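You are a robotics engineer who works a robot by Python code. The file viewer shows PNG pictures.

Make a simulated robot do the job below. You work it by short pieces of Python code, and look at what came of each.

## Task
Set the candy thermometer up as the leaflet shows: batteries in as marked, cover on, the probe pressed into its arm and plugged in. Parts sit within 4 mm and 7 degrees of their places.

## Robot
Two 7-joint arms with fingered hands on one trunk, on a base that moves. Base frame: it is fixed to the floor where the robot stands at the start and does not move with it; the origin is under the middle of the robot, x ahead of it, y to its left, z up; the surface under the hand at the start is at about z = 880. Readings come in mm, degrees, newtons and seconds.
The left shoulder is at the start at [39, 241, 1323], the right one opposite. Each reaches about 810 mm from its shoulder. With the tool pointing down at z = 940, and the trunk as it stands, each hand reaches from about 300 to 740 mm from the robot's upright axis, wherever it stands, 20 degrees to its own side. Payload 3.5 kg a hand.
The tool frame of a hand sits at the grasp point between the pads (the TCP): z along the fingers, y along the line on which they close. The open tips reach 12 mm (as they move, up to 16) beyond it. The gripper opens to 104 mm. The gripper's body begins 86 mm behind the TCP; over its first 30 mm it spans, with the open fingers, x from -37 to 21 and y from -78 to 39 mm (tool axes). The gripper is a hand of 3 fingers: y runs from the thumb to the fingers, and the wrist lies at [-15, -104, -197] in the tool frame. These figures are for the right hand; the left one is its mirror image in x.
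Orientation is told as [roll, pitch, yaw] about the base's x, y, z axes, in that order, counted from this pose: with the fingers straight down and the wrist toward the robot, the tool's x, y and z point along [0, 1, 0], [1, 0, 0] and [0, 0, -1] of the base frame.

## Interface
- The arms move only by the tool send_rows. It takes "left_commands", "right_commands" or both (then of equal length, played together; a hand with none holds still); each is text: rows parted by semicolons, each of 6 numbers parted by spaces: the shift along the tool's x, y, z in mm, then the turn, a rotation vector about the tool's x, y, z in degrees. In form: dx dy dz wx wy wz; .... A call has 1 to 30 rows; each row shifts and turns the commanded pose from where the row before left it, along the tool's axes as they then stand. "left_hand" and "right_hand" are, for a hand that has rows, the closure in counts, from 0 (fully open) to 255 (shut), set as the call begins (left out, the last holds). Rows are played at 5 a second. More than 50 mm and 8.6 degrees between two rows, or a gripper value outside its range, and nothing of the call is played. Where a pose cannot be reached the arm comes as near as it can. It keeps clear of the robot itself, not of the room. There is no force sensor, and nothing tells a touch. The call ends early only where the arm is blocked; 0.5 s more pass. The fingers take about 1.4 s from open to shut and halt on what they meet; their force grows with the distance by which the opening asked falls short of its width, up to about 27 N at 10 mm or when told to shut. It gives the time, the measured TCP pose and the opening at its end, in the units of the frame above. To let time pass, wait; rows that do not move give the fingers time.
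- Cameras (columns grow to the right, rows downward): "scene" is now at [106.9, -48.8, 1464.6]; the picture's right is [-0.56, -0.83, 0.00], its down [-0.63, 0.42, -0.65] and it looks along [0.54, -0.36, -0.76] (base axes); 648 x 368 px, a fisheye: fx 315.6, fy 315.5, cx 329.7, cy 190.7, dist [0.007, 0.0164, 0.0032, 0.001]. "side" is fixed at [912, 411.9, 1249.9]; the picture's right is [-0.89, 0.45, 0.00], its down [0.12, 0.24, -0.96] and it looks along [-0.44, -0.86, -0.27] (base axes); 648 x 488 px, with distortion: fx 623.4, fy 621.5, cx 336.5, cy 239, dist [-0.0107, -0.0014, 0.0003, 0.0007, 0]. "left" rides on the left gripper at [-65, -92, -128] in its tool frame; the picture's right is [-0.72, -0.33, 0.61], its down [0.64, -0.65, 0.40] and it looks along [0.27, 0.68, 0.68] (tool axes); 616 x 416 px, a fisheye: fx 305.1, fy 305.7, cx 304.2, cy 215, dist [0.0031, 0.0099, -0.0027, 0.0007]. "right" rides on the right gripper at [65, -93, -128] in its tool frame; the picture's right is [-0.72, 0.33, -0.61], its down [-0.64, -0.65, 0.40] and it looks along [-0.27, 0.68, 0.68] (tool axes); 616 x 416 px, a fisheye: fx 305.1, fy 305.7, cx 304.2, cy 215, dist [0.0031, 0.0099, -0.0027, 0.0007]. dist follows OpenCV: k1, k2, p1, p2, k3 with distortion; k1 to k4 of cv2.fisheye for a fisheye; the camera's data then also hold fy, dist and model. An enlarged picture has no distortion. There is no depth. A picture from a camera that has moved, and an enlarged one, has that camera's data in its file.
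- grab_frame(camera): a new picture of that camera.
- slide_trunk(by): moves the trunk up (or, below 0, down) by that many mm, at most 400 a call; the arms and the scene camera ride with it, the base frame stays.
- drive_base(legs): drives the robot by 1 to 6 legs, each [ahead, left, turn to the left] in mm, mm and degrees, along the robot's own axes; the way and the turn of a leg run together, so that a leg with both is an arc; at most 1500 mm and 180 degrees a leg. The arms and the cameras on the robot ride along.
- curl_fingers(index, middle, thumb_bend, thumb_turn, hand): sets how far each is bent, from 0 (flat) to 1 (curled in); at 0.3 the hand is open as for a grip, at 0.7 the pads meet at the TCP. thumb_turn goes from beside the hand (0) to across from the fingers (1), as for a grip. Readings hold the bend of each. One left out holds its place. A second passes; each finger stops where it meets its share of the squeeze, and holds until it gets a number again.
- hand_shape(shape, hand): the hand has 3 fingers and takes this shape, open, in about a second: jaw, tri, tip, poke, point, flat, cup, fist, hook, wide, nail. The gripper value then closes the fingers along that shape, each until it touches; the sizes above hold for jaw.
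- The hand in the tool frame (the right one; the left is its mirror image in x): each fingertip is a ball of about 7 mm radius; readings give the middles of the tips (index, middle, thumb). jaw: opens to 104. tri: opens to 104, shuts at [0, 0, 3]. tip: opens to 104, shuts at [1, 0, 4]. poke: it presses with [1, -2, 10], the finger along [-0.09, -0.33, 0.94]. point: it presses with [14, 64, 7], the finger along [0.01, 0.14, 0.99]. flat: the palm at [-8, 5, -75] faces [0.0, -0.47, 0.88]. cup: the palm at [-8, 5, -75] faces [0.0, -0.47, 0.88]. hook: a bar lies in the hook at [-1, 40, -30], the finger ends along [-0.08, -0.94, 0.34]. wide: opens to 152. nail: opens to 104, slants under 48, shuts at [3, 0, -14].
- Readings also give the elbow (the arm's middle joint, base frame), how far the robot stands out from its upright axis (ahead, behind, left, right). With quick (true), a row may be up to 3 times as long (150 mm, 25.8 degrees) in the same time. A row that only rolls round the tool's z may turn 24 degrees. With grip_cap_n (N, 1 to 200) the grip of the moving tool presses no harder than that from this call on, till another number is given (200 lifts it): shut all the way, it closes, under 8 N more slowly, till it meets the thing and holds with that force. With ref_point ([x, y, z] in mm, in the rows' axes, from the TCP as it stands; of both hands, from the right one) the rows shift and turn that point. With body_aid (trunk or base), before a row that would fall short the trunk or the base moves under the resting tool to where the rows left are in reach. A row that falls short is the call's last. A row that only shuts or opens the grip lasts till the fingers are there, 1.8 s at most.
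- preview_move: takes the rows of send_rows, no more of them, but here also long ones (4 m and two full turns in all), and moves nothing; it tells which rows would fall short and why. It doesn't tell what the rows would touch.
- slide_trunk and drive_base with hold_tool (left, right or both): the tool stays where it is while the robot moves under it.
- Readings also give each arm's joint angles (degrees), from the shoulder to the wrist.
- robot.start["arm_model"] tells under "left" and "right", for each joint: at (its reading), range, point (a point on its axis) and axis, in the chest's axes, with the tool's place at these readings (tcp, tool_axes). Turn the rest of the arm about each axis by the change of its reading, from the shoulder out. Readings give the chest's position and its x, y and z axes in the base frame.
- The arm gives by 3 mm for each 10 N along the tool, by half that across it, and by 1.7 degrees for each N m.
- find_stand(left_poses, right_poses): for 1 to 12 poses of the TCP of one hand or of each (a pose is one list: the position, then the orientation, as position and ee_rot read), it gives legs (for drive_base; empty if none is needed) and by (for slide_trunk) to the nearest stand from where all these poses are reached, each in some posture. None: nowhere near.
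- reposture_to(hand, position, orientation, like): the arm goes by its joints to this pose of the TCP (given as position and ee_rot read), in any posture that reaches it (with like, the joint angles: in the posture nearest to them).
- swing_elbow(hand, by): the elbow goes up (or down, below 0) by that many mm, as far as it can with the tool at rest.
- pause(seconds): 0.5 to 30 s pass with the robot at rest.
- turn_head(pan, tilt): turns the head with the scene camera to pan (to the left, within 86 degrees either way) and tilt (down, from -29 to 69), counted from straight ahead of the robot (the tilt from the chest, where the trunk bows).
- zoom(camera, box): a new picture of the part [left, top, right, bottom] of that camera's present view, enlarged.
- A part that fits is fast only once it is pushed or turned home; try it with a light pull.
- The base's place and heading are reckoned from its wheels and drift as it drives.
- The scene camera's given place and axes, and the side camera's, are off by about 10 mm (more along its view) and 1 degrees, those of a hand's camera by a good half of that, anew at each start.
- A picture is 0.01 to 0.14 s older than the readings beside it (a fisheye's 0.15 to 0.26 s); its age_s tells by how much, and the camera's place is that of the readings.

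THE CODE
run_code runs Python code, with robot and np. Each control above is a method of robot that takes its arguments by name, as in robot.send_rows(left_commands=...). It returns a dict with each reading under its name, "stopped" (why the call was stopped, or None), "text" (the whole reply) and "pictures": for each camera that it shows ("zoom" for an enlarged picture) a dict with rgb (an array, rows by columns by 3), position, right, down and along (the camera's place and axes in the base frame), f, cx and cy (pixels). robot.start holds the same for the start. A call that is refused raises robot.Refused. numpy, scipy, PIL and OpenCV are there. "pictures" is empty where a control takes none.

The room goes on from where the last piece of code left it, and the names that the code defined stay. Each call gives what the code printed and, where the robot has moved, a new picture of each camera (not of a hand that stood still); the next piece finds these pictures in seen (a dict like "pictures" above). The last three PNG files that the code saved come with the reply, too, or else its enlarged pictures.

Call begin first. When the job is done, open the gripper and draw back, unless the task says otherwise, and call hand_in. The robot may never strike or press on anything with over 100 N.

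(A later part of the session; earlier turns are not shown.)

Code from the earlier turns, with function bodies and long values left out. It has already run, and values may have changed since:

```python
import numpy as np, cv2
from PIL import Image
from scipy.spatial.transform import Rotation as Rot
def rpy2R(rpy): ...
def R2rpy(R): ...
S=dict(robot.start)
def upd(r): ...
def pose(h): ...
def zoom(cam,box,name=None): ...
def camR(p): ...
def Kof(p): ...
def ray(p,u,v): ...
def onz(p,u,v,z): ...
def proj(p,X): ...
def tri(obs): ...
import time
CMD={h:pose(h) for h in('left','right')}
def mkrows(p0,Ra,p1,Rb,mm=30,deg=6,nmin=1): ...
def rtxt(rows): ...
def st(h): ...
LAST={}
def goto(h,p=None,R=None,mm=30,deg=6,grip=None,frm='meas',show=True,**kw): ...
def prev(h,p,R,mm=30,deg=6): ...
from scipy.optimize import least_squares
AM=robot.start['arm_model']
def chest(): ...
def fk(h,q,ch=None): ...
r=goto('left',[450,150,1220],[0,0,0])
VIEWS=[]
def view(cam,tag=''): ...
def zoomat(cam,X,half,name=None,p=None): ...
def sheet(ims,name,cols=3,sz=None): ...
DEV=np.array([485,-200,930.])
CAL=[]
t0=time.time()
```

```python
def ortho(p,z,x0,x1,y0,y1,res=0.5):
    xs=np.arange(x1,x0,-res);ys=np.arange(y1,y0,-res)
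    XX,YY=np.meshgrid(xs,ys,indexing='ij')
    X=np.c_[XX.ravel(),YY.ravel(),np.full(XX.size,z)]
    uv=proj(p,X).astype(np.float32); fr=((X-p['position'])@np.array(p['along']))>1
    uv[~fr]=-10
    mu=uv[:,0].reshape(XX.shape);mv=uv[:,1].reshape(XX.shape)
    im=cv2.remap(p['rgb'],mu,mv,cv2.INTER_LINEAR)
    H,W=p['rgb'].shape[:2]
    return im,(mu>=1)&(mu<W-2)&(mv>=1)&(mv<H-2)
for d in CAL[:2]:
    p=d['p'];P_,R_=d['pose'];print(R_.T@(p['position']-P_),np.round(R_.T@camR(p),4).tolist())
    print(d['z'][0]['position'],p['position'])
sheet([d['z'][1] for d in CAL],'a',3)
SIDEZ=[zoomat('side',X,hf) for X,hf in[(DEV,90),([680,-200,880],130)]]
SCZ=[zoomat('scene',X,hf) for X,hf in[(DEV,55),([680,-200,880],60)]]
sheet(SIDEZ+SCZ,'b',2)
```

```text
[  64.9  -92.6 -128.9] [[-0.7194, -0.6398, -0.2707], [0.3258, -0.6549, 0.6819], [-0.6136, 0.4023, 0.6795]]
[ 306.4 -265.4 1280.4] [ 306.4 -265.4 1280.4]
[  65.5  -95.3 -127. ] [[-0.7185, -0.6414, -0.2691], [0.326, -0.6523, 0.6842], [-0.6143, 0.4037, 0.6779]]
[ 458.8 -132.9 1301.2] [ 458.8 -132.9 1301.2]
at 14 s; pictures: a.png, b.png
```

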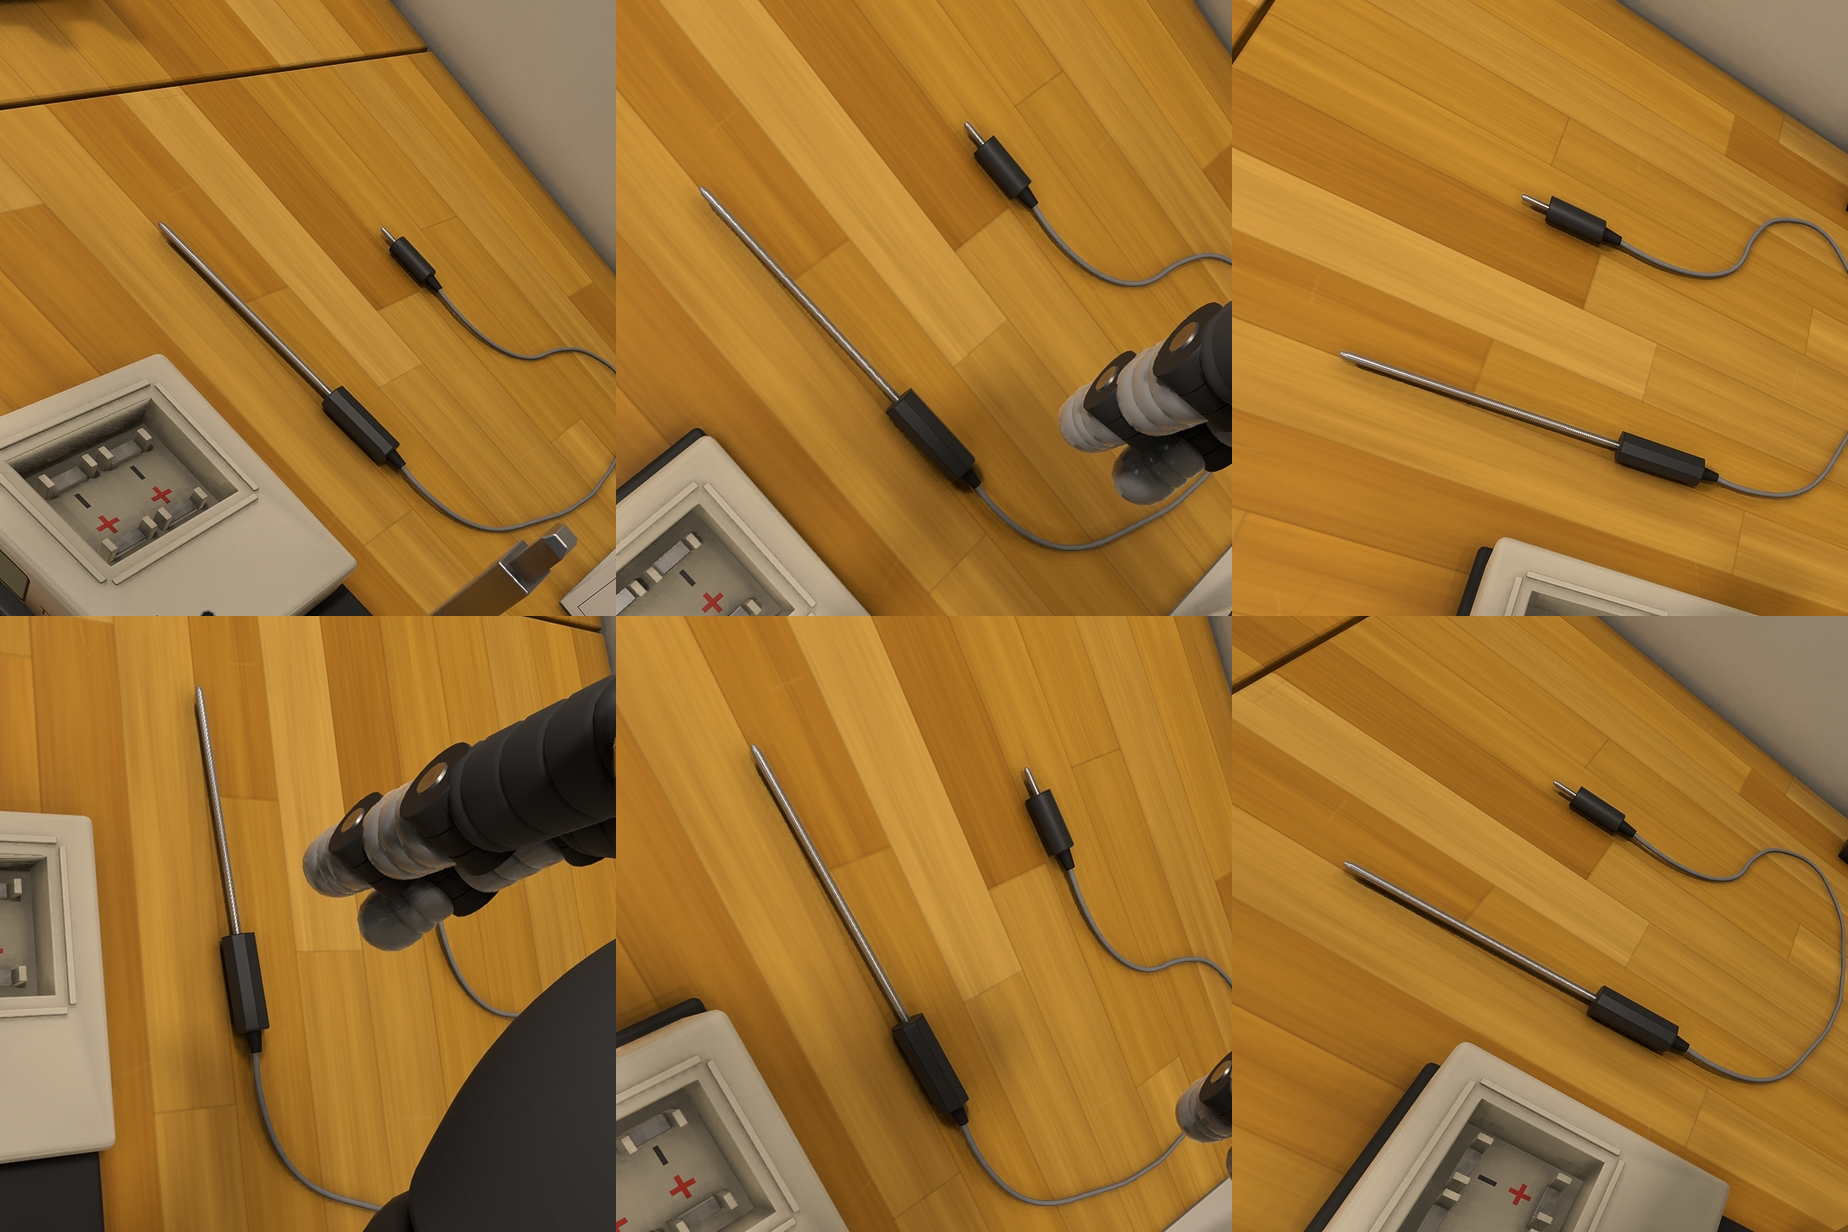

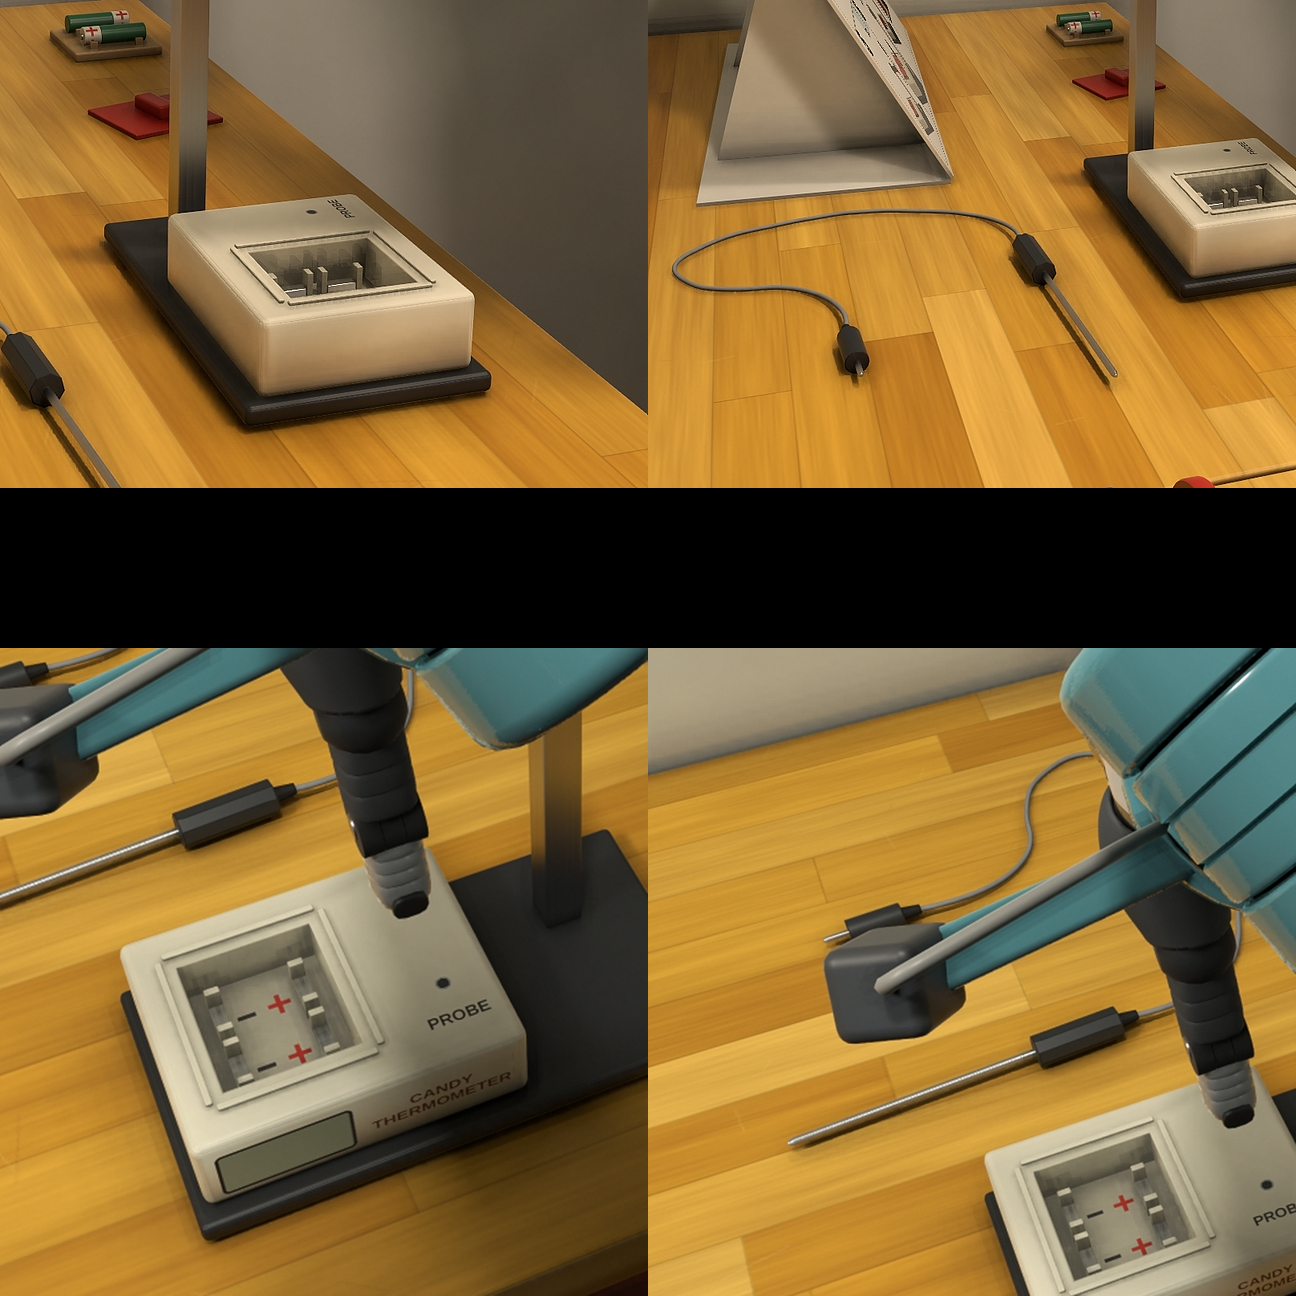

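```python
r=robot.grab_frame(camera='right');print(r.keys())
names=['sock','pn','pf','mn','mf','A','B','C','D']
raw0=[[(422,429),(316,332),(373,301),(290,307),(348,277),(213,274),(362,200),(452,291),(319,376)],
[(1030,404),(917,264),(975,212),(889,238),(948,186),(807,234),(961,106),(1063,219),(923,353)],
[(1713,377),(1525,331),(1545,257),(1482,324),(1503,248),(1409,357),(1468,163),(1634,210),(1592,392)],
[(314,1057),(312,883),(387,882),(308,843),(383,843),(262,773),(449,778),(455,931),(266,938)],
[(1013,1045),(916,888),(986,847),(892,855),(964,815),(811,835),(1001,738),(1081,873),(913,980)],
[(1702,973),(1535,909),(1569,846),(1497,894),(1533,831),(1425,897),(1528,744),(1654,806),(1592,963)]]
n1=['ptip','plugtip','K1','K2','K3','K4']
raw1=[[(160,223),(382,228),(381,311),(420,364),(384,388),(456,217)],
[(701,187),(966,123),(957,249),(1005,320),(958,367),(1062,71)],
[(1339,354),(1522,197),(1584,308),(1656,345),(1647,401),(1568,118)],
[(199,686),None,None,(359,949),(299,951),None],
[(753,745),(1027,768),(990,889),(1021,970),(967,1002),(1118,750)],
[(1344,864),(1553,783),(1590,877),(1648,927),(1628,967),(1607,738)]]
OBS=[] # (viewid,cam,pic,name,u,v)
for i in range(6):
    for nm,raw,k in((names,raw0,0),(n1,raw1,1)):
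        for n,uv in zip(nm,raw[i]):
            if uv: OBS.append((i,'right',CAL[i]['z'][k],n,uv[0]%616,uv[1]%616))
def corr(p,dl):
    q=dict(p);C=camR(p);q['position']=np.array(p['position'])+C@dl[:3]
    C=C@Rot.from_rotvec(np.radians(dl[3:])).as_matrix();q['right'],q['down'],q['along']=C.T;return q
def BA(OBS,sp=0.5,sr=0.08,prior={'right':(4,.5),'left':(4,.5),'side':(8,1),'scene':(8,1)},spx=1.0):
    cams=sorted({o[1] for o in OBS});vs=sorted({o[0] for o in OBS},key=str);pn=sorted({o[3] for o in OBS})
    X0=np.array([tri([(o[2],o[4],o[5]) for o in OBS if o[3]==n])[0] for n in pn])
    nc,nv=len(cams),len(vs)
    def un(x): return x[:6*nc].reshape(-1,6),x[6*nc:6*(nc+nv)].reshape(-1,6),x[6*(nc+nv):].reshape(-1,3)
    grp={}
    for o in OBS: grp.setdefault((o[0],o[1],id(o[2])),[]).append(o)
    def f(x):
        c,v,X=un(x);res=[]
        for (vi,cm,_),os in grp.items():
            q=corr(os[0][2],c[cams.index(cm)]+v[vs.index(vi)])
            res.append(((proj(q,X[[pn.index(o[3]) for o in os]])-np.array([o[4:6] for o in os]))/spx).ravel())
        res.append((v/[sp,sp,sp,sr,sr,sr]).ravel())
        for i,cm in enumerate(cams): res.append(c[i]/np.repeat(prior[cm],3))
        return np.concatenate(res)
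    s=least_squares(f,np.r_[np.zeros(6*(nc+nv)),X0.ravel()],loss='soft_l1',f_scale=2)
    c,v,X=un(s.x);cov=np.linalg.inv(s.jac.T@s.jac);sd=un(np.sqrt(np.diag(cov)))
    print('rms',np.sqrt(np.mean(s.fun[:2*len(OBS)]**2)))
    for i,cm in enumerate(cams):print(cm,np.round(c[i],2).tolist(),'+-',np.round(sd[0][i],2).tolist())
    return dict(zip(cams,c)),dict(zip(vs,v)),dict(zip(pn,X))
DL,DV,PT=BA(OBS)
for k in DV:print(k,np.round(DV[k],2).tolist())
for k in PT:print(k,PT[k])
```

```text
dict_keys(['stopped', 'text', 'taken', 'pictures'])
rms 1.1275391427725174
right [-0.9, -3.64, 3.67, -0.22, -0.82, -0.02] +- [1.27, 1.41, 2.21, 0.21, 0.18, 0.24]
0 [0.27, -0.01, -0.48, 0.27, 0.02, 0.03]
1 [-0.2, 0.58, 0.21, -0.11, -0.02, 0.01]
2 [-0.29, -0.09, -0.12, 0.02, -0.1, -0.19]
3 [0.09, -0.31, -0.38, -0.07, 0.15, 0.43]
4 [0.14, -0.36, 0.36, -0.01, 0.04, 0.07]
5 [-0.02, 0.19, 0.46, -0.0, -0.09, -0.24]
A [ 465.  -145.7  927.6]
B [ 526.  -157.   931.7]
C [ 515.5 -209.1  934.4]
D [ 454.8 -198.9  931.9]
K1 [ 712.4 -178.4  884.5]
K2 [ 701.  -219.3  884.3]
K3 [ 663.3 -214.2  884.5]
K4 [ 838.7 -161.6  887.1]
mf [ 504.3 -172.7  911.9]
mn [ 478.7 -168.2  911.6]
pf [ 502.6 -186.5  911.4]
plugtip [ 764.7 -140.9  892.8]
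pn [ 477.  -181.7  910.9]
ptip [641.4 -73.8 892.5]
sock [ 460.6 -238.8  932. ]
at 14 s; pictures: none, as the robot has not moved
```

```python
for n in 'ABCD':
    print(n,[np.round(proj(corr(o[2],DL['right']+DV[o[0]]),PT[n])[0]-o[4:6],1).tolist() for o in OBS if o[3]==n])
z1=zoom('scene',[380,180,520,330],'a');z2=zoom('side',[20,150,400,330],'b')
r=upd(robot.turn_head(pan=-60,tilt=45))
prev('right',[400,-400,1150],[0,0,-60]);prev('right',[370,-640,1050],[0,0,-100]);
```

```text
A [[-0.9, -2.9], [1.4, -1.1], [-0.9, 0.5], [-0.1, 1.1], [-0.3, -0.6], [2.0, 2.7]]
B [[0.2, 0.2], [-0.7, 0.3], [-0.5, -0.3], [-0.6, 0.5], [1.0, 0.8], [-0.6, -1.1]]
C [[0.5, 2.9], [-1.4, 1.3], [-0.7, -0.9], [1.7, -4.1], [-0.1, -1.2], [5.9, 2.8]]
D [[0.7, -0.4], [0.8, 0.4], [1.1, 0.4], [-0.2, -1.3], [0.6, -0.3], [-2.2, 1.0]]
every row is in reach
right fingertips at the last pose, as now bent (base frame): [[435.0, -447.0, 1146.0], [421.0, -456.0, 1145.0], [371.0, -349.0, 1148.0]]
every row is in reach
right fingertips at the last pose, as now bent (base frame): [[366.0, -698.0, 1047.0], [349.0, -696.0, 1046.0], [380.0, -582.0, 1048.0]]
at 15 s; pictures: scene, side, a.png, b.png
```

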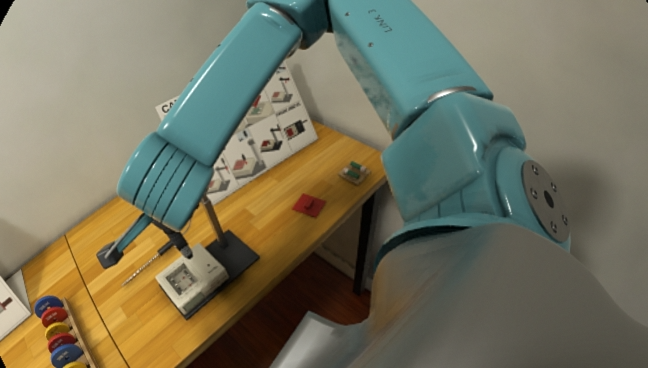

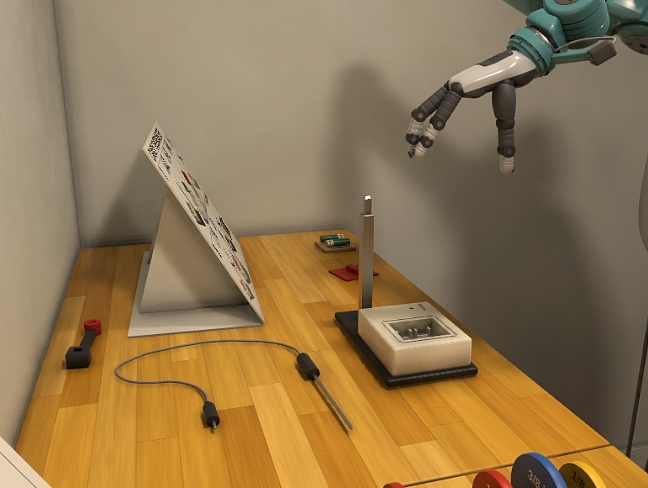

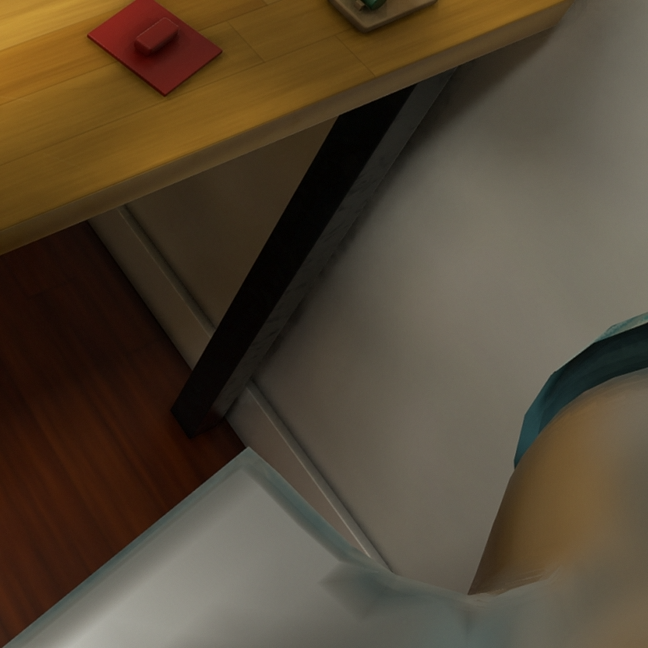

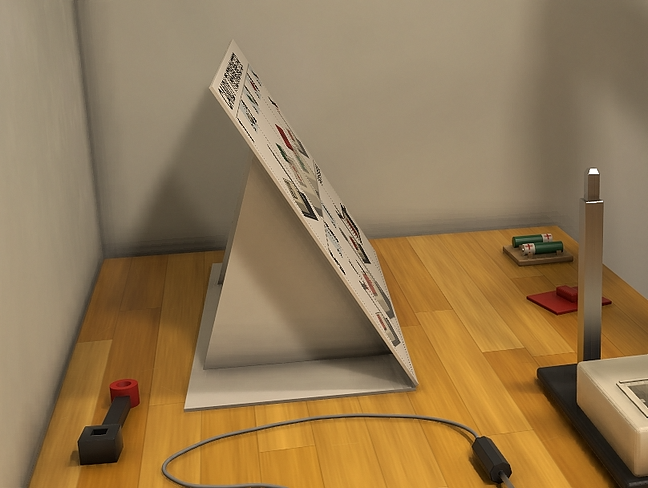

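```python
def rod(a,t):
    K=np.array([[0,-a[2],a[1]],[a[2],0,-a[0]],[-a[1],a[0],0]]);return np.eye(3)+np.sin(t)*K+(1-np.cos(t))*K@K
AX={h:np.array([np.array(a)/np.linalg.norm(a) for a in AM[h]['axis']]) for h in AM}
PTS={h:np.array(AM[h]['point']) for h in AM}
def fk(h,q,ch=None):
    m=AM[h]; R=np.eye(3);t=np.zeros(3);pts=[];ax=[]
    for i in range(7):
        a=AX[h][i];p=PTS[h][i];pts.append(R@p+t);ax.append(R@a)
        Ri=rod(a,np.radians(q[i]-m['at'][i]));t=R@(p-Ri@p)+t;R=R@Ri
    c,C=ch or chest()
    return C@(R@np.array(m['tcp'])+t)+c, C@R@np.array(m['tool_axes']).T, np.array(pts)@C.T+c, np.array(ax)@C.T
def ik1(h,p,R,q0,ch=None,it=60):
    lim=np.array(AM[h]['range']);q=np.array(q0,float)
    for _ in range(it):
        pp,RR,pts,ax=fk(h,q,ch)
        e=np.r_[p-pp,200*Rot.from_matrix(R@RR.T).as_rotvec()]
        if np.linalg.norm(e)<0.3:return q
        J=np.r_[np.cross(ax,pp-pts).T,200*ax.T]
        dq=np.degrees(J.T@np.linalg.solve(J@J.T+100*np.eye(6),e));dq*=min(1,20/np.abs(dq).max())
        q=np.clip(q+dq,lim[:,0],lim[:,1])
    return None
def iks(h,p,R,ch=None,n=60,top=6,show=True):
    R=np.array(R,float);R=rpy2R(R) if R.shape==(3,) else R
    lim=np.array(AM[h]['range']);out=[];rng=np.random.default_rng(0)
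    for _ in range(n):
        q=ik1(h,np.array(p,float),R,rng.uniform(lim[:,0],lim[:,1]),ch)
        if q is not None: out.append((np.minimum(q-lim[:,0],lim[:,1]-q).min(),q))
    out.sort(key=lambda x:-x[0]);sel=[]
    for m,q in out:
        if all(np.abs(q-s[1]).max()>25 for s in sel): sel.append((m,q))
    if show:
        print(h,np.array(p),R2rpy(R),len(out))
        for m,q in sel[:top]:
            pts=fk(h,q,ch)[2];print('   m%.0f'%m,np.round(q).astype(int),'elb',np.round(pts[3]).astype(int),'wr',np.round(pts[5]).astype(int))
    return sel
iks('right',[490,-175,940],[0,0,-10]);iks('right',[352,-685,900],[0,0,-100]);iks('right',[490,-175,940],[0,0,-190]);iks('right',[490,-175,940],[0,0,80]);
c,C=chest()
iks('right',[490,-175,940],[0,0,-190],ch=(c+[0,0,150],C));
```

```text
right [ 490 -175  940] [  0.   0. -10.] 19
   m35 [ 47  38 -66 106  19 -80  73] elb [ 225 -401 1145] wr [ 385 -172 1137]
   m30 [  85   37 -117  106   33  -65  104] elb [ 293 -398 1274] wr [ 385 -172 1137]
   m30 [ 20  13 -25 106  -2 -85  36] elb [ 151 -296 1046] wr [ 385 -172 1137]
   m13 [  74   40 -102  106 -151   70  -85] elb [ 275 -410 1237] wr [ 384 -172 1137]
   m13 [  97   29 -134  106 -144   57  -63] elb [ 314 -368 1323] wr [ 384 -172 1137]
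   m8 [ 14 -15   0 106 -20 -79   6] elb [ 122 -162 1041] wr [ 384 -172 1137]
right [ 352 -685  900] [   0.    0. -100.] 22
   m39 [ 17  63 -23  67  30 -76  99] elb [ 101 -502 1186] wr [ 355 -580 1097]
   m35 [ 20  30  31  67 -18 -80  62] elb [ 140 -401 1087] wr [ 355 -580 1097]
   m33 [ 48  10  76  67 -60 -58  34] elb [ 250 -321 1120] wr [ 355 -579 1097]
   m31 [  76   72 -116   67 -121   59  -62] elb [ 148 -518 1275] wr [ 355 -579 1097]
   m26 [  79   72 -121   67   61  -58  119] elb [ 152 -517 1279] wr [ 355 -580 1097]
   m21 [  30   19   50   67  143   73 -131] elb [ 184 -358 1084] wr [ 355 -579 1097]
right [ 490 -175  940] [  0.   0. 170.] 0
right [ 490 -175  940] [ 0.  0. 80.] 18
   m53 [ 53  39 -60  79  90 -62 -56] elb [ 240 -409 1171] wr [ 487 -281 1137]
   m49 [ 62  42 -75  79 -81  55 123] elb [ 252 -419 1201] wr [ 487 -281 1137]
   m37 [  40   29  -33   79 -108   78  121] elb [ 222 -369 1118] wr [ 487 -280 1137]
   m26 [  89   39 -121   79  136  -35  -72] elb [ 289 -408 1289] wr [ 487 -281 1137]
   m24 [ 34  16 -14  79  56 -91 -65] elb [ 214 -317 1087] wr [ 487 -281 1137]
   m5 [  39  -16   32   79    7 -110  -95] elb [ 233 -169 1099] wr [ 487 -281 1137]
right [ 490 -175  940] [  0.   0. 170.] 0
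at 15 s; pictures: none, as the robot has not moved
```

```python
goto('right',[430,-380,1160],[0,0,-40])
r=upd(robot.swing_elbow(hand='right',by=-250));st('right')
```

```text
right [ 429.3 -380.3 1159.8] [ -0.4   0.4 -39.7] w 103.6 elb [ 139.6 -514.6 1400. ] q [-38.7 111.5  42.1 125.6  64.9 -81.1  95.1]
right [ 431.3 -379.7 1160.4] [ -0.5   0.1 -39.9] w 103.6 elb [ 145.1 -521.7 1360.3] q [-62.9 106.5  70.7 125.7  60.8 -90.1  90.8]
at 18 s; pictures: scene, right, side
```

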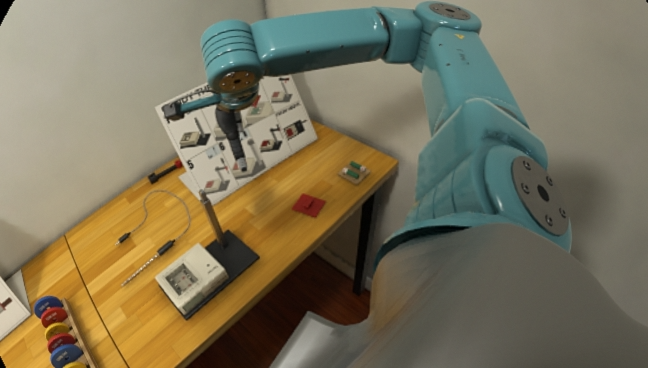

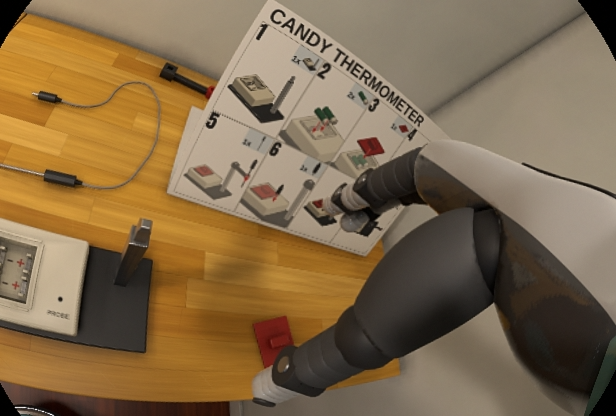

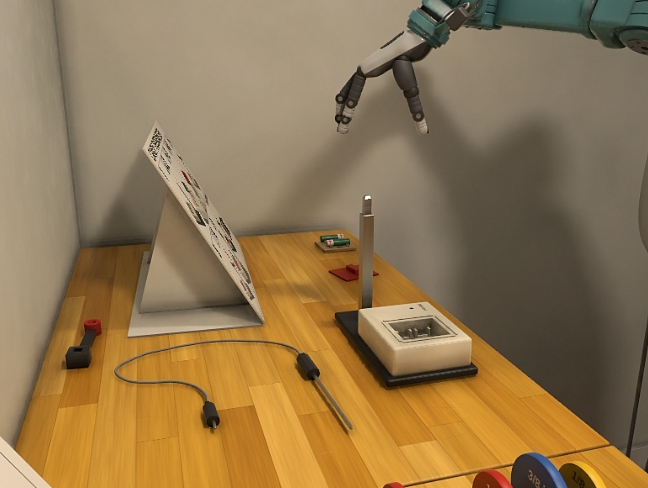

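```python
goto('right',[420,-380,1230],[0,0,-30])
sel=iks('right',[420,-380,1230],[0,0,-30])
def pathchk(h,q1,n=8):
    q0=np.array(S[h+'_joint angles'])
    for t in np.linspace(0,1,n):
        p,R,pts,_=fk(h,q0+(q1-q0)*t);print('  ',np.round(p),np.round(R2rpy(R)),'elb',np.round(pts[3]),'wr',np.round(pts[5]))
for m,q in sel[:3]:print(q);pathchk('right',q)
```

```text
right [ 419.3 -378.1 1230. ] [  0.3   0.2 -29.9] w 103.6 elb [ 120.4 -528.5 1371.4] q [-52.6 102.7  73.2 125.6  70.1 -90.5  75.2]
right [ 420 -380 1230] [  0.   0. -30.] 25
   m18 [  -8  119   18  126 -101   68  -98] elb [  96 -499 1474] wr [ 322 -341 1427]
   m18 [ -31  106   49  126 -107   85 -103] elb [ 112 -524 1402] wr [ 322 -341 1427]
   m17 [ -4 130   8 126  83 -57  84] elb [  91 -469 1519] wr [ 322 -341 1427]
   m16 [ 149   74 -131  126   73  -85   77] elb [ 112 -524 1403] wr [ 322 -341 1427]
   m15 [  88   76  -63  126   65 -100   72] elb [ 136 -527 1332] wr [ 322 -341 1427]
   m4 [  61   68  -30  126 -122  111 -114] elb [ 159 -515 1281] wr [ 322 -341 1427]
[  -8.5  119.3   18.3  125.5 -100.9   68.4  -98.4]
   [ 419. -380. 1228.] [  0.   0. -30.] elb [ 120. -529. 1373.] wr [ 322. -342. 1426.]
   [ 507. -374. 1301.] [-22. -26.   6.] elb [ 125. -525. 1385.] wr [ 325. -334. 1425.]
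   [ 549. -332. 1392.] [-71. -24.  54.] elb [ 127. -521. 1399.] wr [ 327. -327. 1423.]
   [ 539. -253. 1452.] [-109.   11.   78.] elb [ 126. -517. 1414.] wr [ 329. -323. 1423.]
   [ 495. -174. 1437.] [-150.   53.   72.] elb [ 123. -512. 1430.] wr [ 329. -323. 1423.]
   [ 451. -153. 1350.] [ 98.  63. -11.] elb [ 117. -508. 1445.] wr [ 328. -325. 1423.]
   [ 429. -230. 1254.] [ 42.  28. -34.] elb [ 108. -504. 1460.] wr [ 326. -331. 1425.]
   [ 420. -380. 1230.] [ -0.   0. -30.] elb [  96. -499. 1474.] wr [ 322. -341. 1427.]
[ -31.2  106.    49.   125.5 -107.3   84.7 -102.6]
   [ 419. -380. 1228.] [  0.   0. -30.] elb [ 120. -529. 1373.] wr [ 322. -342. 1426.]
   [ 510. -374. 1310.] [-21. -29.   7.] elb [ 120. -528. 1377.] wr [ 322. -341. 1426.]
   [ 545. -332. 1410.] [-73. -27.  58.] elb [ 119. -527. 1381.] wr [ 322. -340. 1426.]
   [ 523. -252. 1473.] [-113.    9.   82.] elb [ 118. -527. 1385.] wr [ 322. -340. 1426.]
   [ 471. -174. 1451.] [-156.   52.   73.] elb [ 117. -526. 1389.] wr [ 322. -339. 1426.]
   [ 430. -157. 1355.] [97. 60. -7.] elb [ 116. -526. 1394.] wr [ 322. -339. 1427.]
   [ 421. -236. 1255.] [ 41.  27. -31.] elb [ 114. -525. 1398.] wr [ 322. -340. 1427.]
   [ 420. -380. 1230.] [  0.  -0. -30.] elb [ 112. -524. 1402.] wr [ 322. -341. 1427.]
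[ -4.1 130.1   8.  125.5  83.3 -56.7  83.7]
   [ 419. -380. 1228.] [  0.   0. -30.] elb [ 120. -529. 1373.] wr [ 322. -342. 1426.]
   [ 427. -357. 1224.] [  0.   1. -26.] elb [ 130. -522. 1391.] wr [ 328. -327. 1423.]
   [ 430. -341. 1221.] [  0.   1. -24.] elb [ 136. -515. 1411.] wr [ 332. -315. 1420.]
   [ 432. -334. 1218.] [ -0.   1. -22.] elb [ 137. -507. 1433.] wr [ 334. -309. 1418.]
   [ 431. -334. 1217.] [ -1.   2. -22.] elb [ 133. -498. 1456.] wr [ 335. -308. 1417.]
   [ 429. -342. 1218.] [ -1.   1. -24.] elb [ 123. -489. 1478.] wr [ 333. -313. 1418.]
   [ 425. -358. 1222.] [ -1.   1. -26.] elb [ 109. -479. 1500.] wr [ 329. -324. 1421.]
   [ 420. -380. 1230.] [  0.  -0. -30.] elb [  91. -469. 1519.] wr [ 322. -341. 1427.]
at 19 s; pictures: scene, right, side
```

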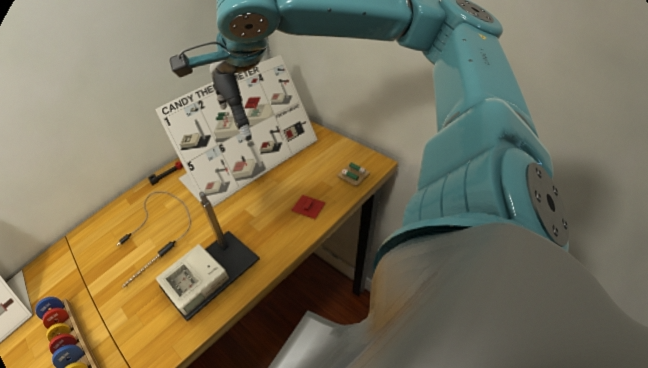

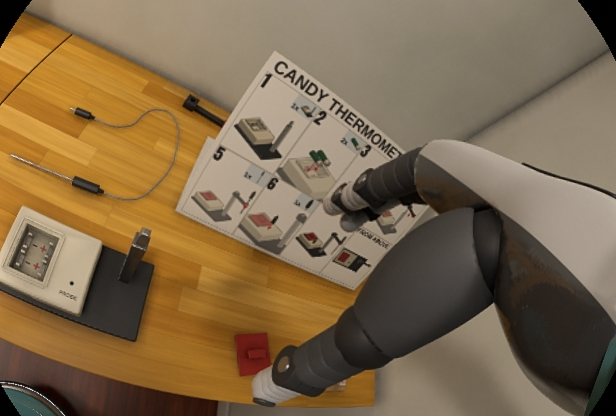

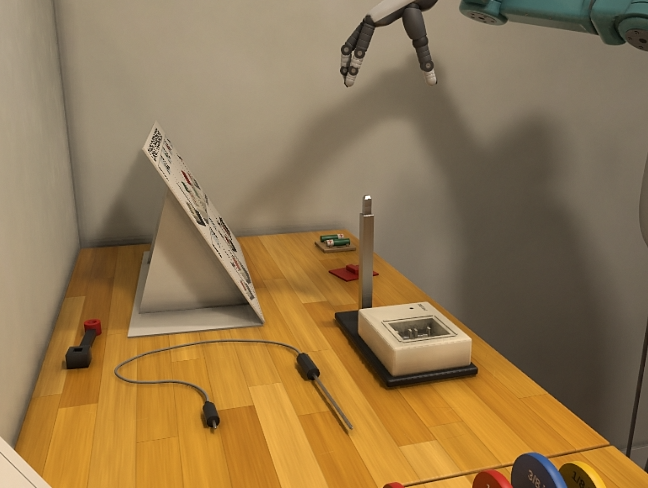

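```python
q=[s[1] for s in sel if abs(s[1][0]-88)<2][0];pathchk('right',q)
r=upd(robot.reposture_to(hand='right',position=[420,-380,1230],orientation=[0,0,-30],like=[float(x) for x in q]));st('right')
```

```text
[ 419. -380. 1228.] [  0.   0. -30.] elb [ 120. -529. 1373.] wr [ 322. -342. 1426.]
   [ 404. -419. 1235.] [ -1.  -1. -36.] elb [  92. -535. 1373.] wr [ 309. -368. 1431.]
   [ 390. -444. 1232.] [  0.  -0. -40.] elb [  72. -539. 1362.] wr [ 299. -389. 1429.]
   [ 383. -452. 1223.] [  2.   1. -42.] elb [  65. -542. 1343.] wr [ 294. -402. 1422.]
   [ 386. -443. 1214.] [  4.   3. -41.] elb [  71. -542. 1325.] wr [ 296. -402. 1415.]
   [ 395. -424. 1210.] [  4.   4. -38.] elb [  88. -539. 1314.] wr [ 304. -390. 1412.]
   [ 408. -400. 1216.] [  3.   3. -34.] elb [ 113. -534. 1315.] wr [ 314. -368. 1416.]
   [ 420. -380. 1230.] [ -0.  -0. -30.] elb [ 136. -527. 1332.] wr [ 322. -341. 1427.]
right [ 419.7 -379.  1230.3] [ -0.1  -0.1 -30.2] w 103.6 elb [ 116.3 -522.7 1384.1] q [-27.  106.9  49.9 124.4  76.3 -87.1  75.7]
at 24 s; pictures: scene, side
```

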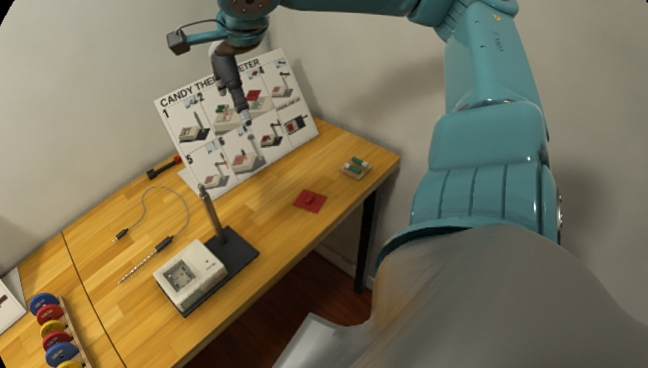

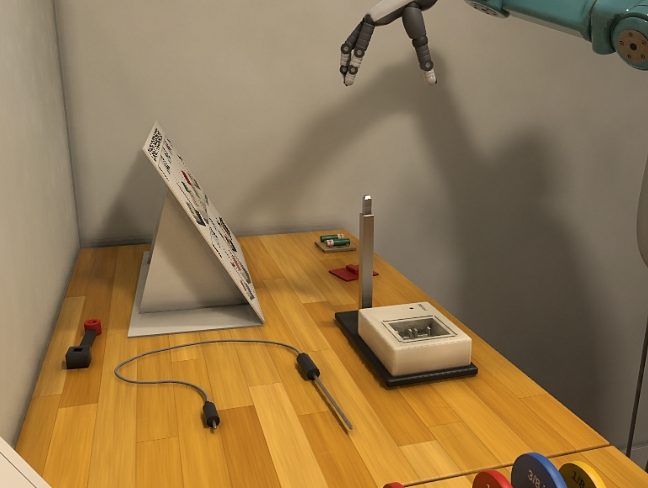

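```python
print(r['text'])
goto('right',[400,-520,1130],[0,0,-70])
sel=iks('right',[400,-520,1130],[0,0,-70],top=10)
```

```text
t: 24.4
left_position: [450.2, 149.4, 1221.7]
left_ee_rot: [0.0, 0.1, 0.0]
left_gripper_width: 103.6
left_shape: jaw
left_bend: [0.3, 0.3, 0.3, 0.97]
left_fingertips: [[-6.2, 57.9, 3.2], [10.8, 59.3, 4.0], [-0.2, -58.7, 2.3]]
left_joint angles: [95.4, 41.5, -67.8, 121.9, 66.5, -101.0, 73.0]
left_elbow: [287.6, 422.1, 1321.1]
right_position: [419.7, -379.0, 1230.3]
right_ee_rot: [-0.1, -0.1, -30.2]
right_gripper_width: 103.6
right_shape: jaw
right_bend: [0.3, 0.3, 0.3, 0.97]
right_fingertips: [[5.5, 57.4, 3.3], [-11.0, 59.3, 3.7], [0.0, -59.6, 2.2]]
right_joint angles: [-27.0, 106.9, 49.9, 124.4, 76.3, -87.1, 75.7]
right_elbow: [116.3, -522.7, 1384.1]
trunk travel left (down, up): [-398.0, 356.0]
robot x, y, heading: [-2.0, 0.3, 0.0]
stands out: [525.0, 240.0, 490.0, 595.0]
chest position: [22.3, -0.1, 1303.6]
chest axes: [[0.998, 0.0, -0.0626], [0.0, 1.0, 0.0001], [0.0626, -0.0001, 0.998]]
head pan, tilt: [-60.1, 45.0]
right [ 399.3 -520.3 1129.3] [  0.2   0.3 -70. ] w 103.6 elb [  92.  -539.  1339.1] q [-33.3  97.3  36.2 114.7  58.8 -92.7  99. ]
right [ 400 -520 1130] [  0.   0. -70.] 32
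   m29 [ -13  112    5  115 -112   78  -73] elb [ 100 -519 1414] wr [ 350 -427 1327]
   m28 [-18 104  16 115  63 -87 103] elb [  95 -532 1373] wr [ 350 -427 1327]
   m21 [ -42   96   46  115 -122   94  -82] elb [  93 -538 1333] wr [ 350 -427 1327]
   m17 [ 102   85  -95  115 -125   98  -84] elb [  94 -539 1314] wr [ 350 -427 1327]
   m17 [101  85 -95 115  55 -98  96] elb [  94 -539 1314] wr [ 350 -427 1327]
   m12 [  52   -3   42  115  -51 -103   -4] elb [ 282 -244 1127] wr [ 350 -427 1327]
   m11 [  44   82  -32  115 -130  104  -89] elb [  97 -537 1279] wr [ 350 -427 1327]
   m8 [ 143   83 -139  115   58  -94   99] elb [  93 -538 1337] wr [ 350 -427 1327]
   m6 [122 -17 117 115 -90 -29 -30] elb [ 305 -175 1441] wr [ 350 -427 1327]
   m6 [145   1 141 115 154  -5  69] elb [ 247 -263 1530] wr [ 350 -427 1327]
at 26 s; pictures: scene, right, side
```

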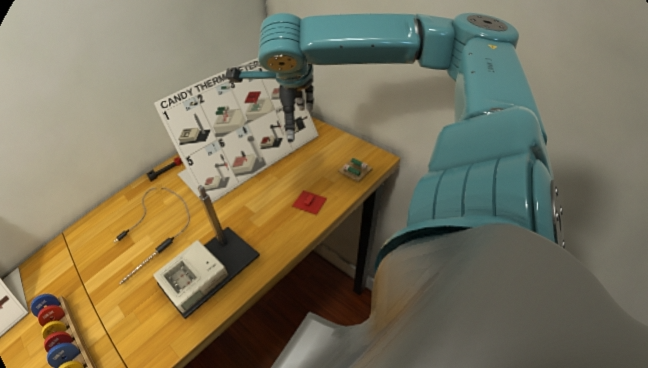

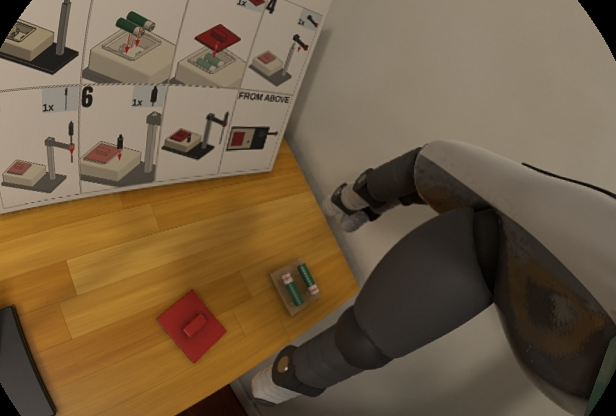

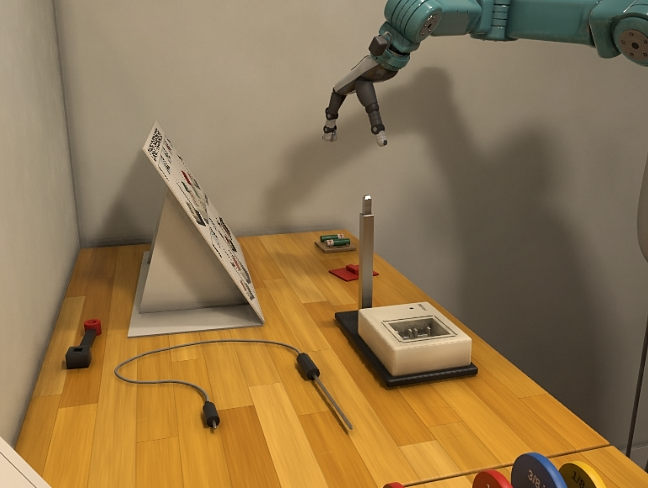

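```python
def settle(t=0.5): return upd(robot.pause(seconds=t))
settle()
BAT=np.array([352,-685,895.]);COV=np.array([398,-530,888.])
zoom('right',[150,70,300,190],'a')
V2=[]
def take(cam,targets):
    p=robot.grab_frame(camera=cam)['pictures'][cam]
    return dict(p=p,pose=pose(cam) if cam in('left','right') else None,z=[zoomat(cam,X,hf,p=p) for X,hf in targets])
V2.append(take('right',[(BAT,45),(COV,55)]))
goto('right',[380,-600,1030],[0,0,-90])
r=upd(robot.swing_elbow(hand='right',by=-100));st('right');settle()
V2.append(take('right',[(BAT,55),(COV,70)]))
sheet(V2[0]['z']+V2[1]['z'],'b',2)
```

```text
right [ 379.8 -601.4 1030.9] [ -0.1   0.  -89.8] w 103.6 elb [ 110.  -532.2 1341.6] q [-47.6 101.3  27.4  98.2  57.7 -78.7 116.1]
right [ 379.7 -601.2 1030.6] [ -0.1   0.  -89.8] w 103.6 elb [ 106. -536. 1328.] q [-50.3  99.3  33.   98.9  56.4 -81.4 114.4]
at 29 s; pictures: scene, right, side, a.png, b.png
```

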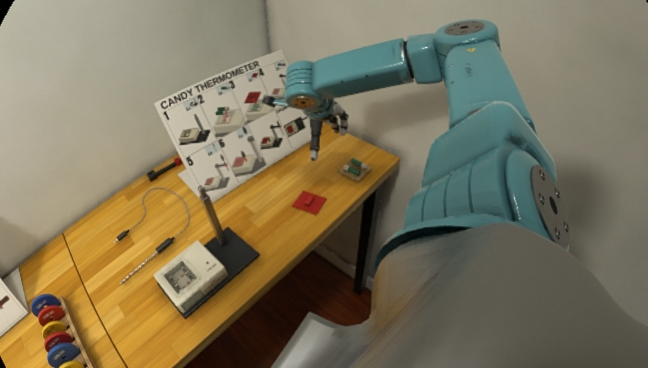

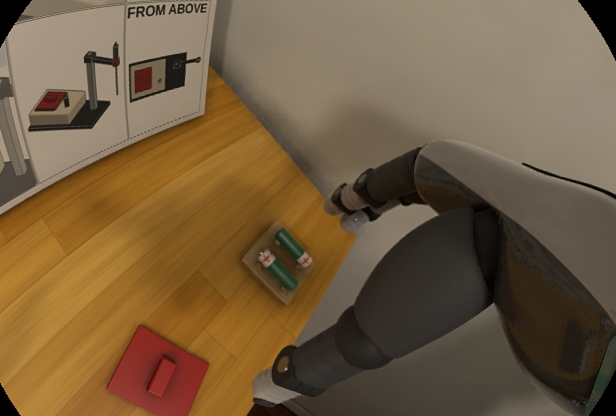

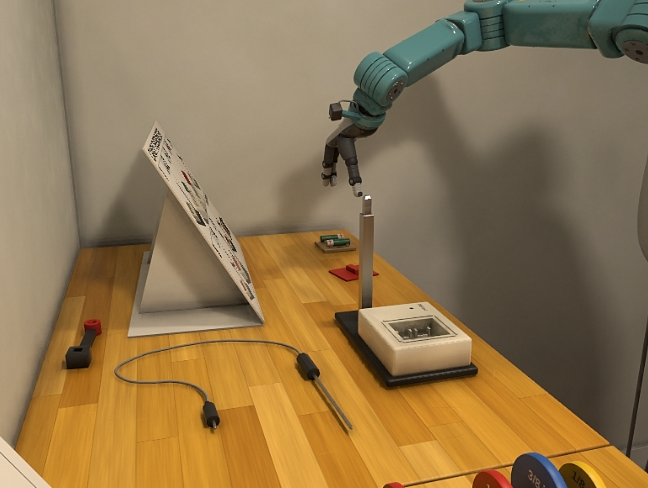

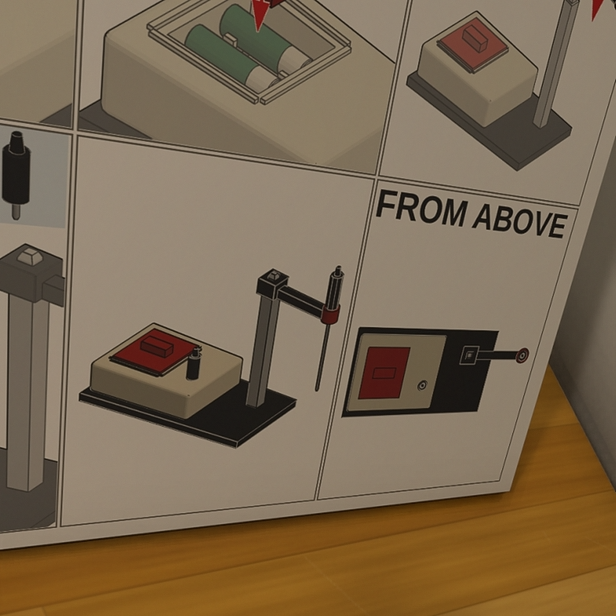

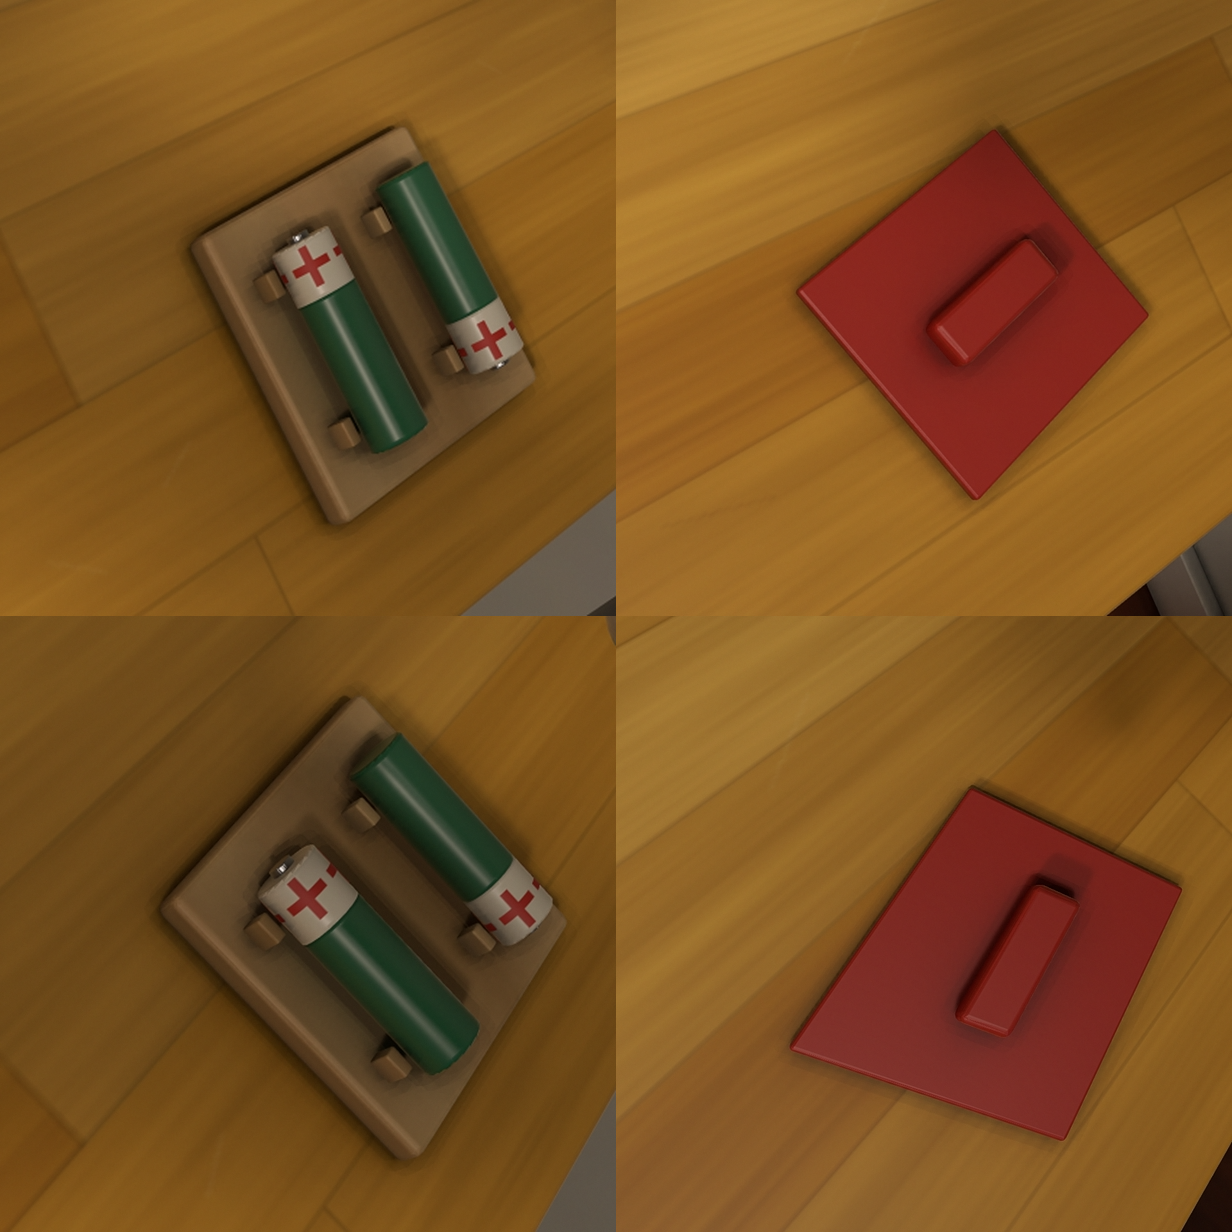

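```python
goto('right',[380,-580,1060],[0,0,-70])
sel=iks('right',[380,-580,1060],[0,0,-70],top=10)
q=min([s[1] for s in sel],key=lambda q:np.abs(q-np.array([40,60,-30,95,40,-90,85])).sum());print(q);pathchk('right',q)
```

```text
right [ 379.6 -579.4 1059.9] [ -0.1  -0.1 -70.1] w 103.6 elb [  59.3 -543.6 1303.3] q [-38.3  88.   31.2 108.5  47.7 -81.4  93.9]
right [ 380 -580 1060] [  0.   0. -70.] 39
   m35 [ 55  91 -64 109  49 -79  95] elb [  62 -543 1315] wr [ 330 -487 1257]
   m35 [  95   91 -104  109   49  -80   95] elb [  61 -543 1311] wr [ 330 -487 1257]
   m35 [  10   94  -22  109 -129   77  -83] elb [  65 -542 1329] wr [ 330 -487 1257]
   m33 [  60   91  -68  109 -131   79  -85] elb [  62 -543 1315] wr [ 330 -487 1257]
   m23 [ 117   92 -124  109 -132   81  -86] elb [  60 -543 1308] wr [ 330 -487 1257]
   m20 [113  -3 121 109 114  27 125] elb [ 329 -249 1405] wr [ 330 -487 1257]
   m20 [112  -3 120 109 -66 -28 -54] elb [ 331 -247 1402] wr [ 330 -487 1257]
   m16 [ 35   9  45 109 -29 -99   7] elb [ 213 -307 1077] wr [ 330 -487 1257]
   m13 [ 67 -10  76 109 -54 -72 -22] elb [ 314 -216 1189] wr [ 330 -487 1257]
   m12 [-54  88  46 109  48 -81  94] elb [  60 -543 1306] wr [ 330 -487 1257]
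[ 55.3  91.4 -64.2 108.7  49.2 -79.3  95.4]
   [ 381. -580. 1059.] [ -0.  -0. -70.] elb [  61. -543. 1304.] wr [ 331. -486. 1256.]
   [ 384. -576. 1058.] [ -0.   0. -70.] elb [  64. -542. 1304.] wr [ 334. -483. 1256.]
   [ 386. -573. 1059.] [  0.   0. -69.] elb [  67. -542. 1306.] wr [ 335. -481. 1256.]
   [ 388. -572. 1059.] [ -0.  -0. -69.] elb [  68. -542. 1308.] wr [ 336. -480. 1257.]
   [ 387. -573. 1060.] [ -0.  -0. -69.] elb [  68. -542. 1311.] wr [ 336. -481. 1257.]
   [ 386. -575. 1061.] [ -0.  -0. -69.] elb [  67. -542. 1313.] wr [ 335. -482. 1258.]
   [ 383. -577. 1061.] [ -0.  -0. -69.] elb [  65. -543. 1315.] wr [ 333. -484. 1258.]
   [ 380. -580. 1060.] [  0.  -0. -70.] elb [  62. -543. 1315.] wr [ 330. -487. 1257.]
at 31 s; pictures: scene, right, side
```

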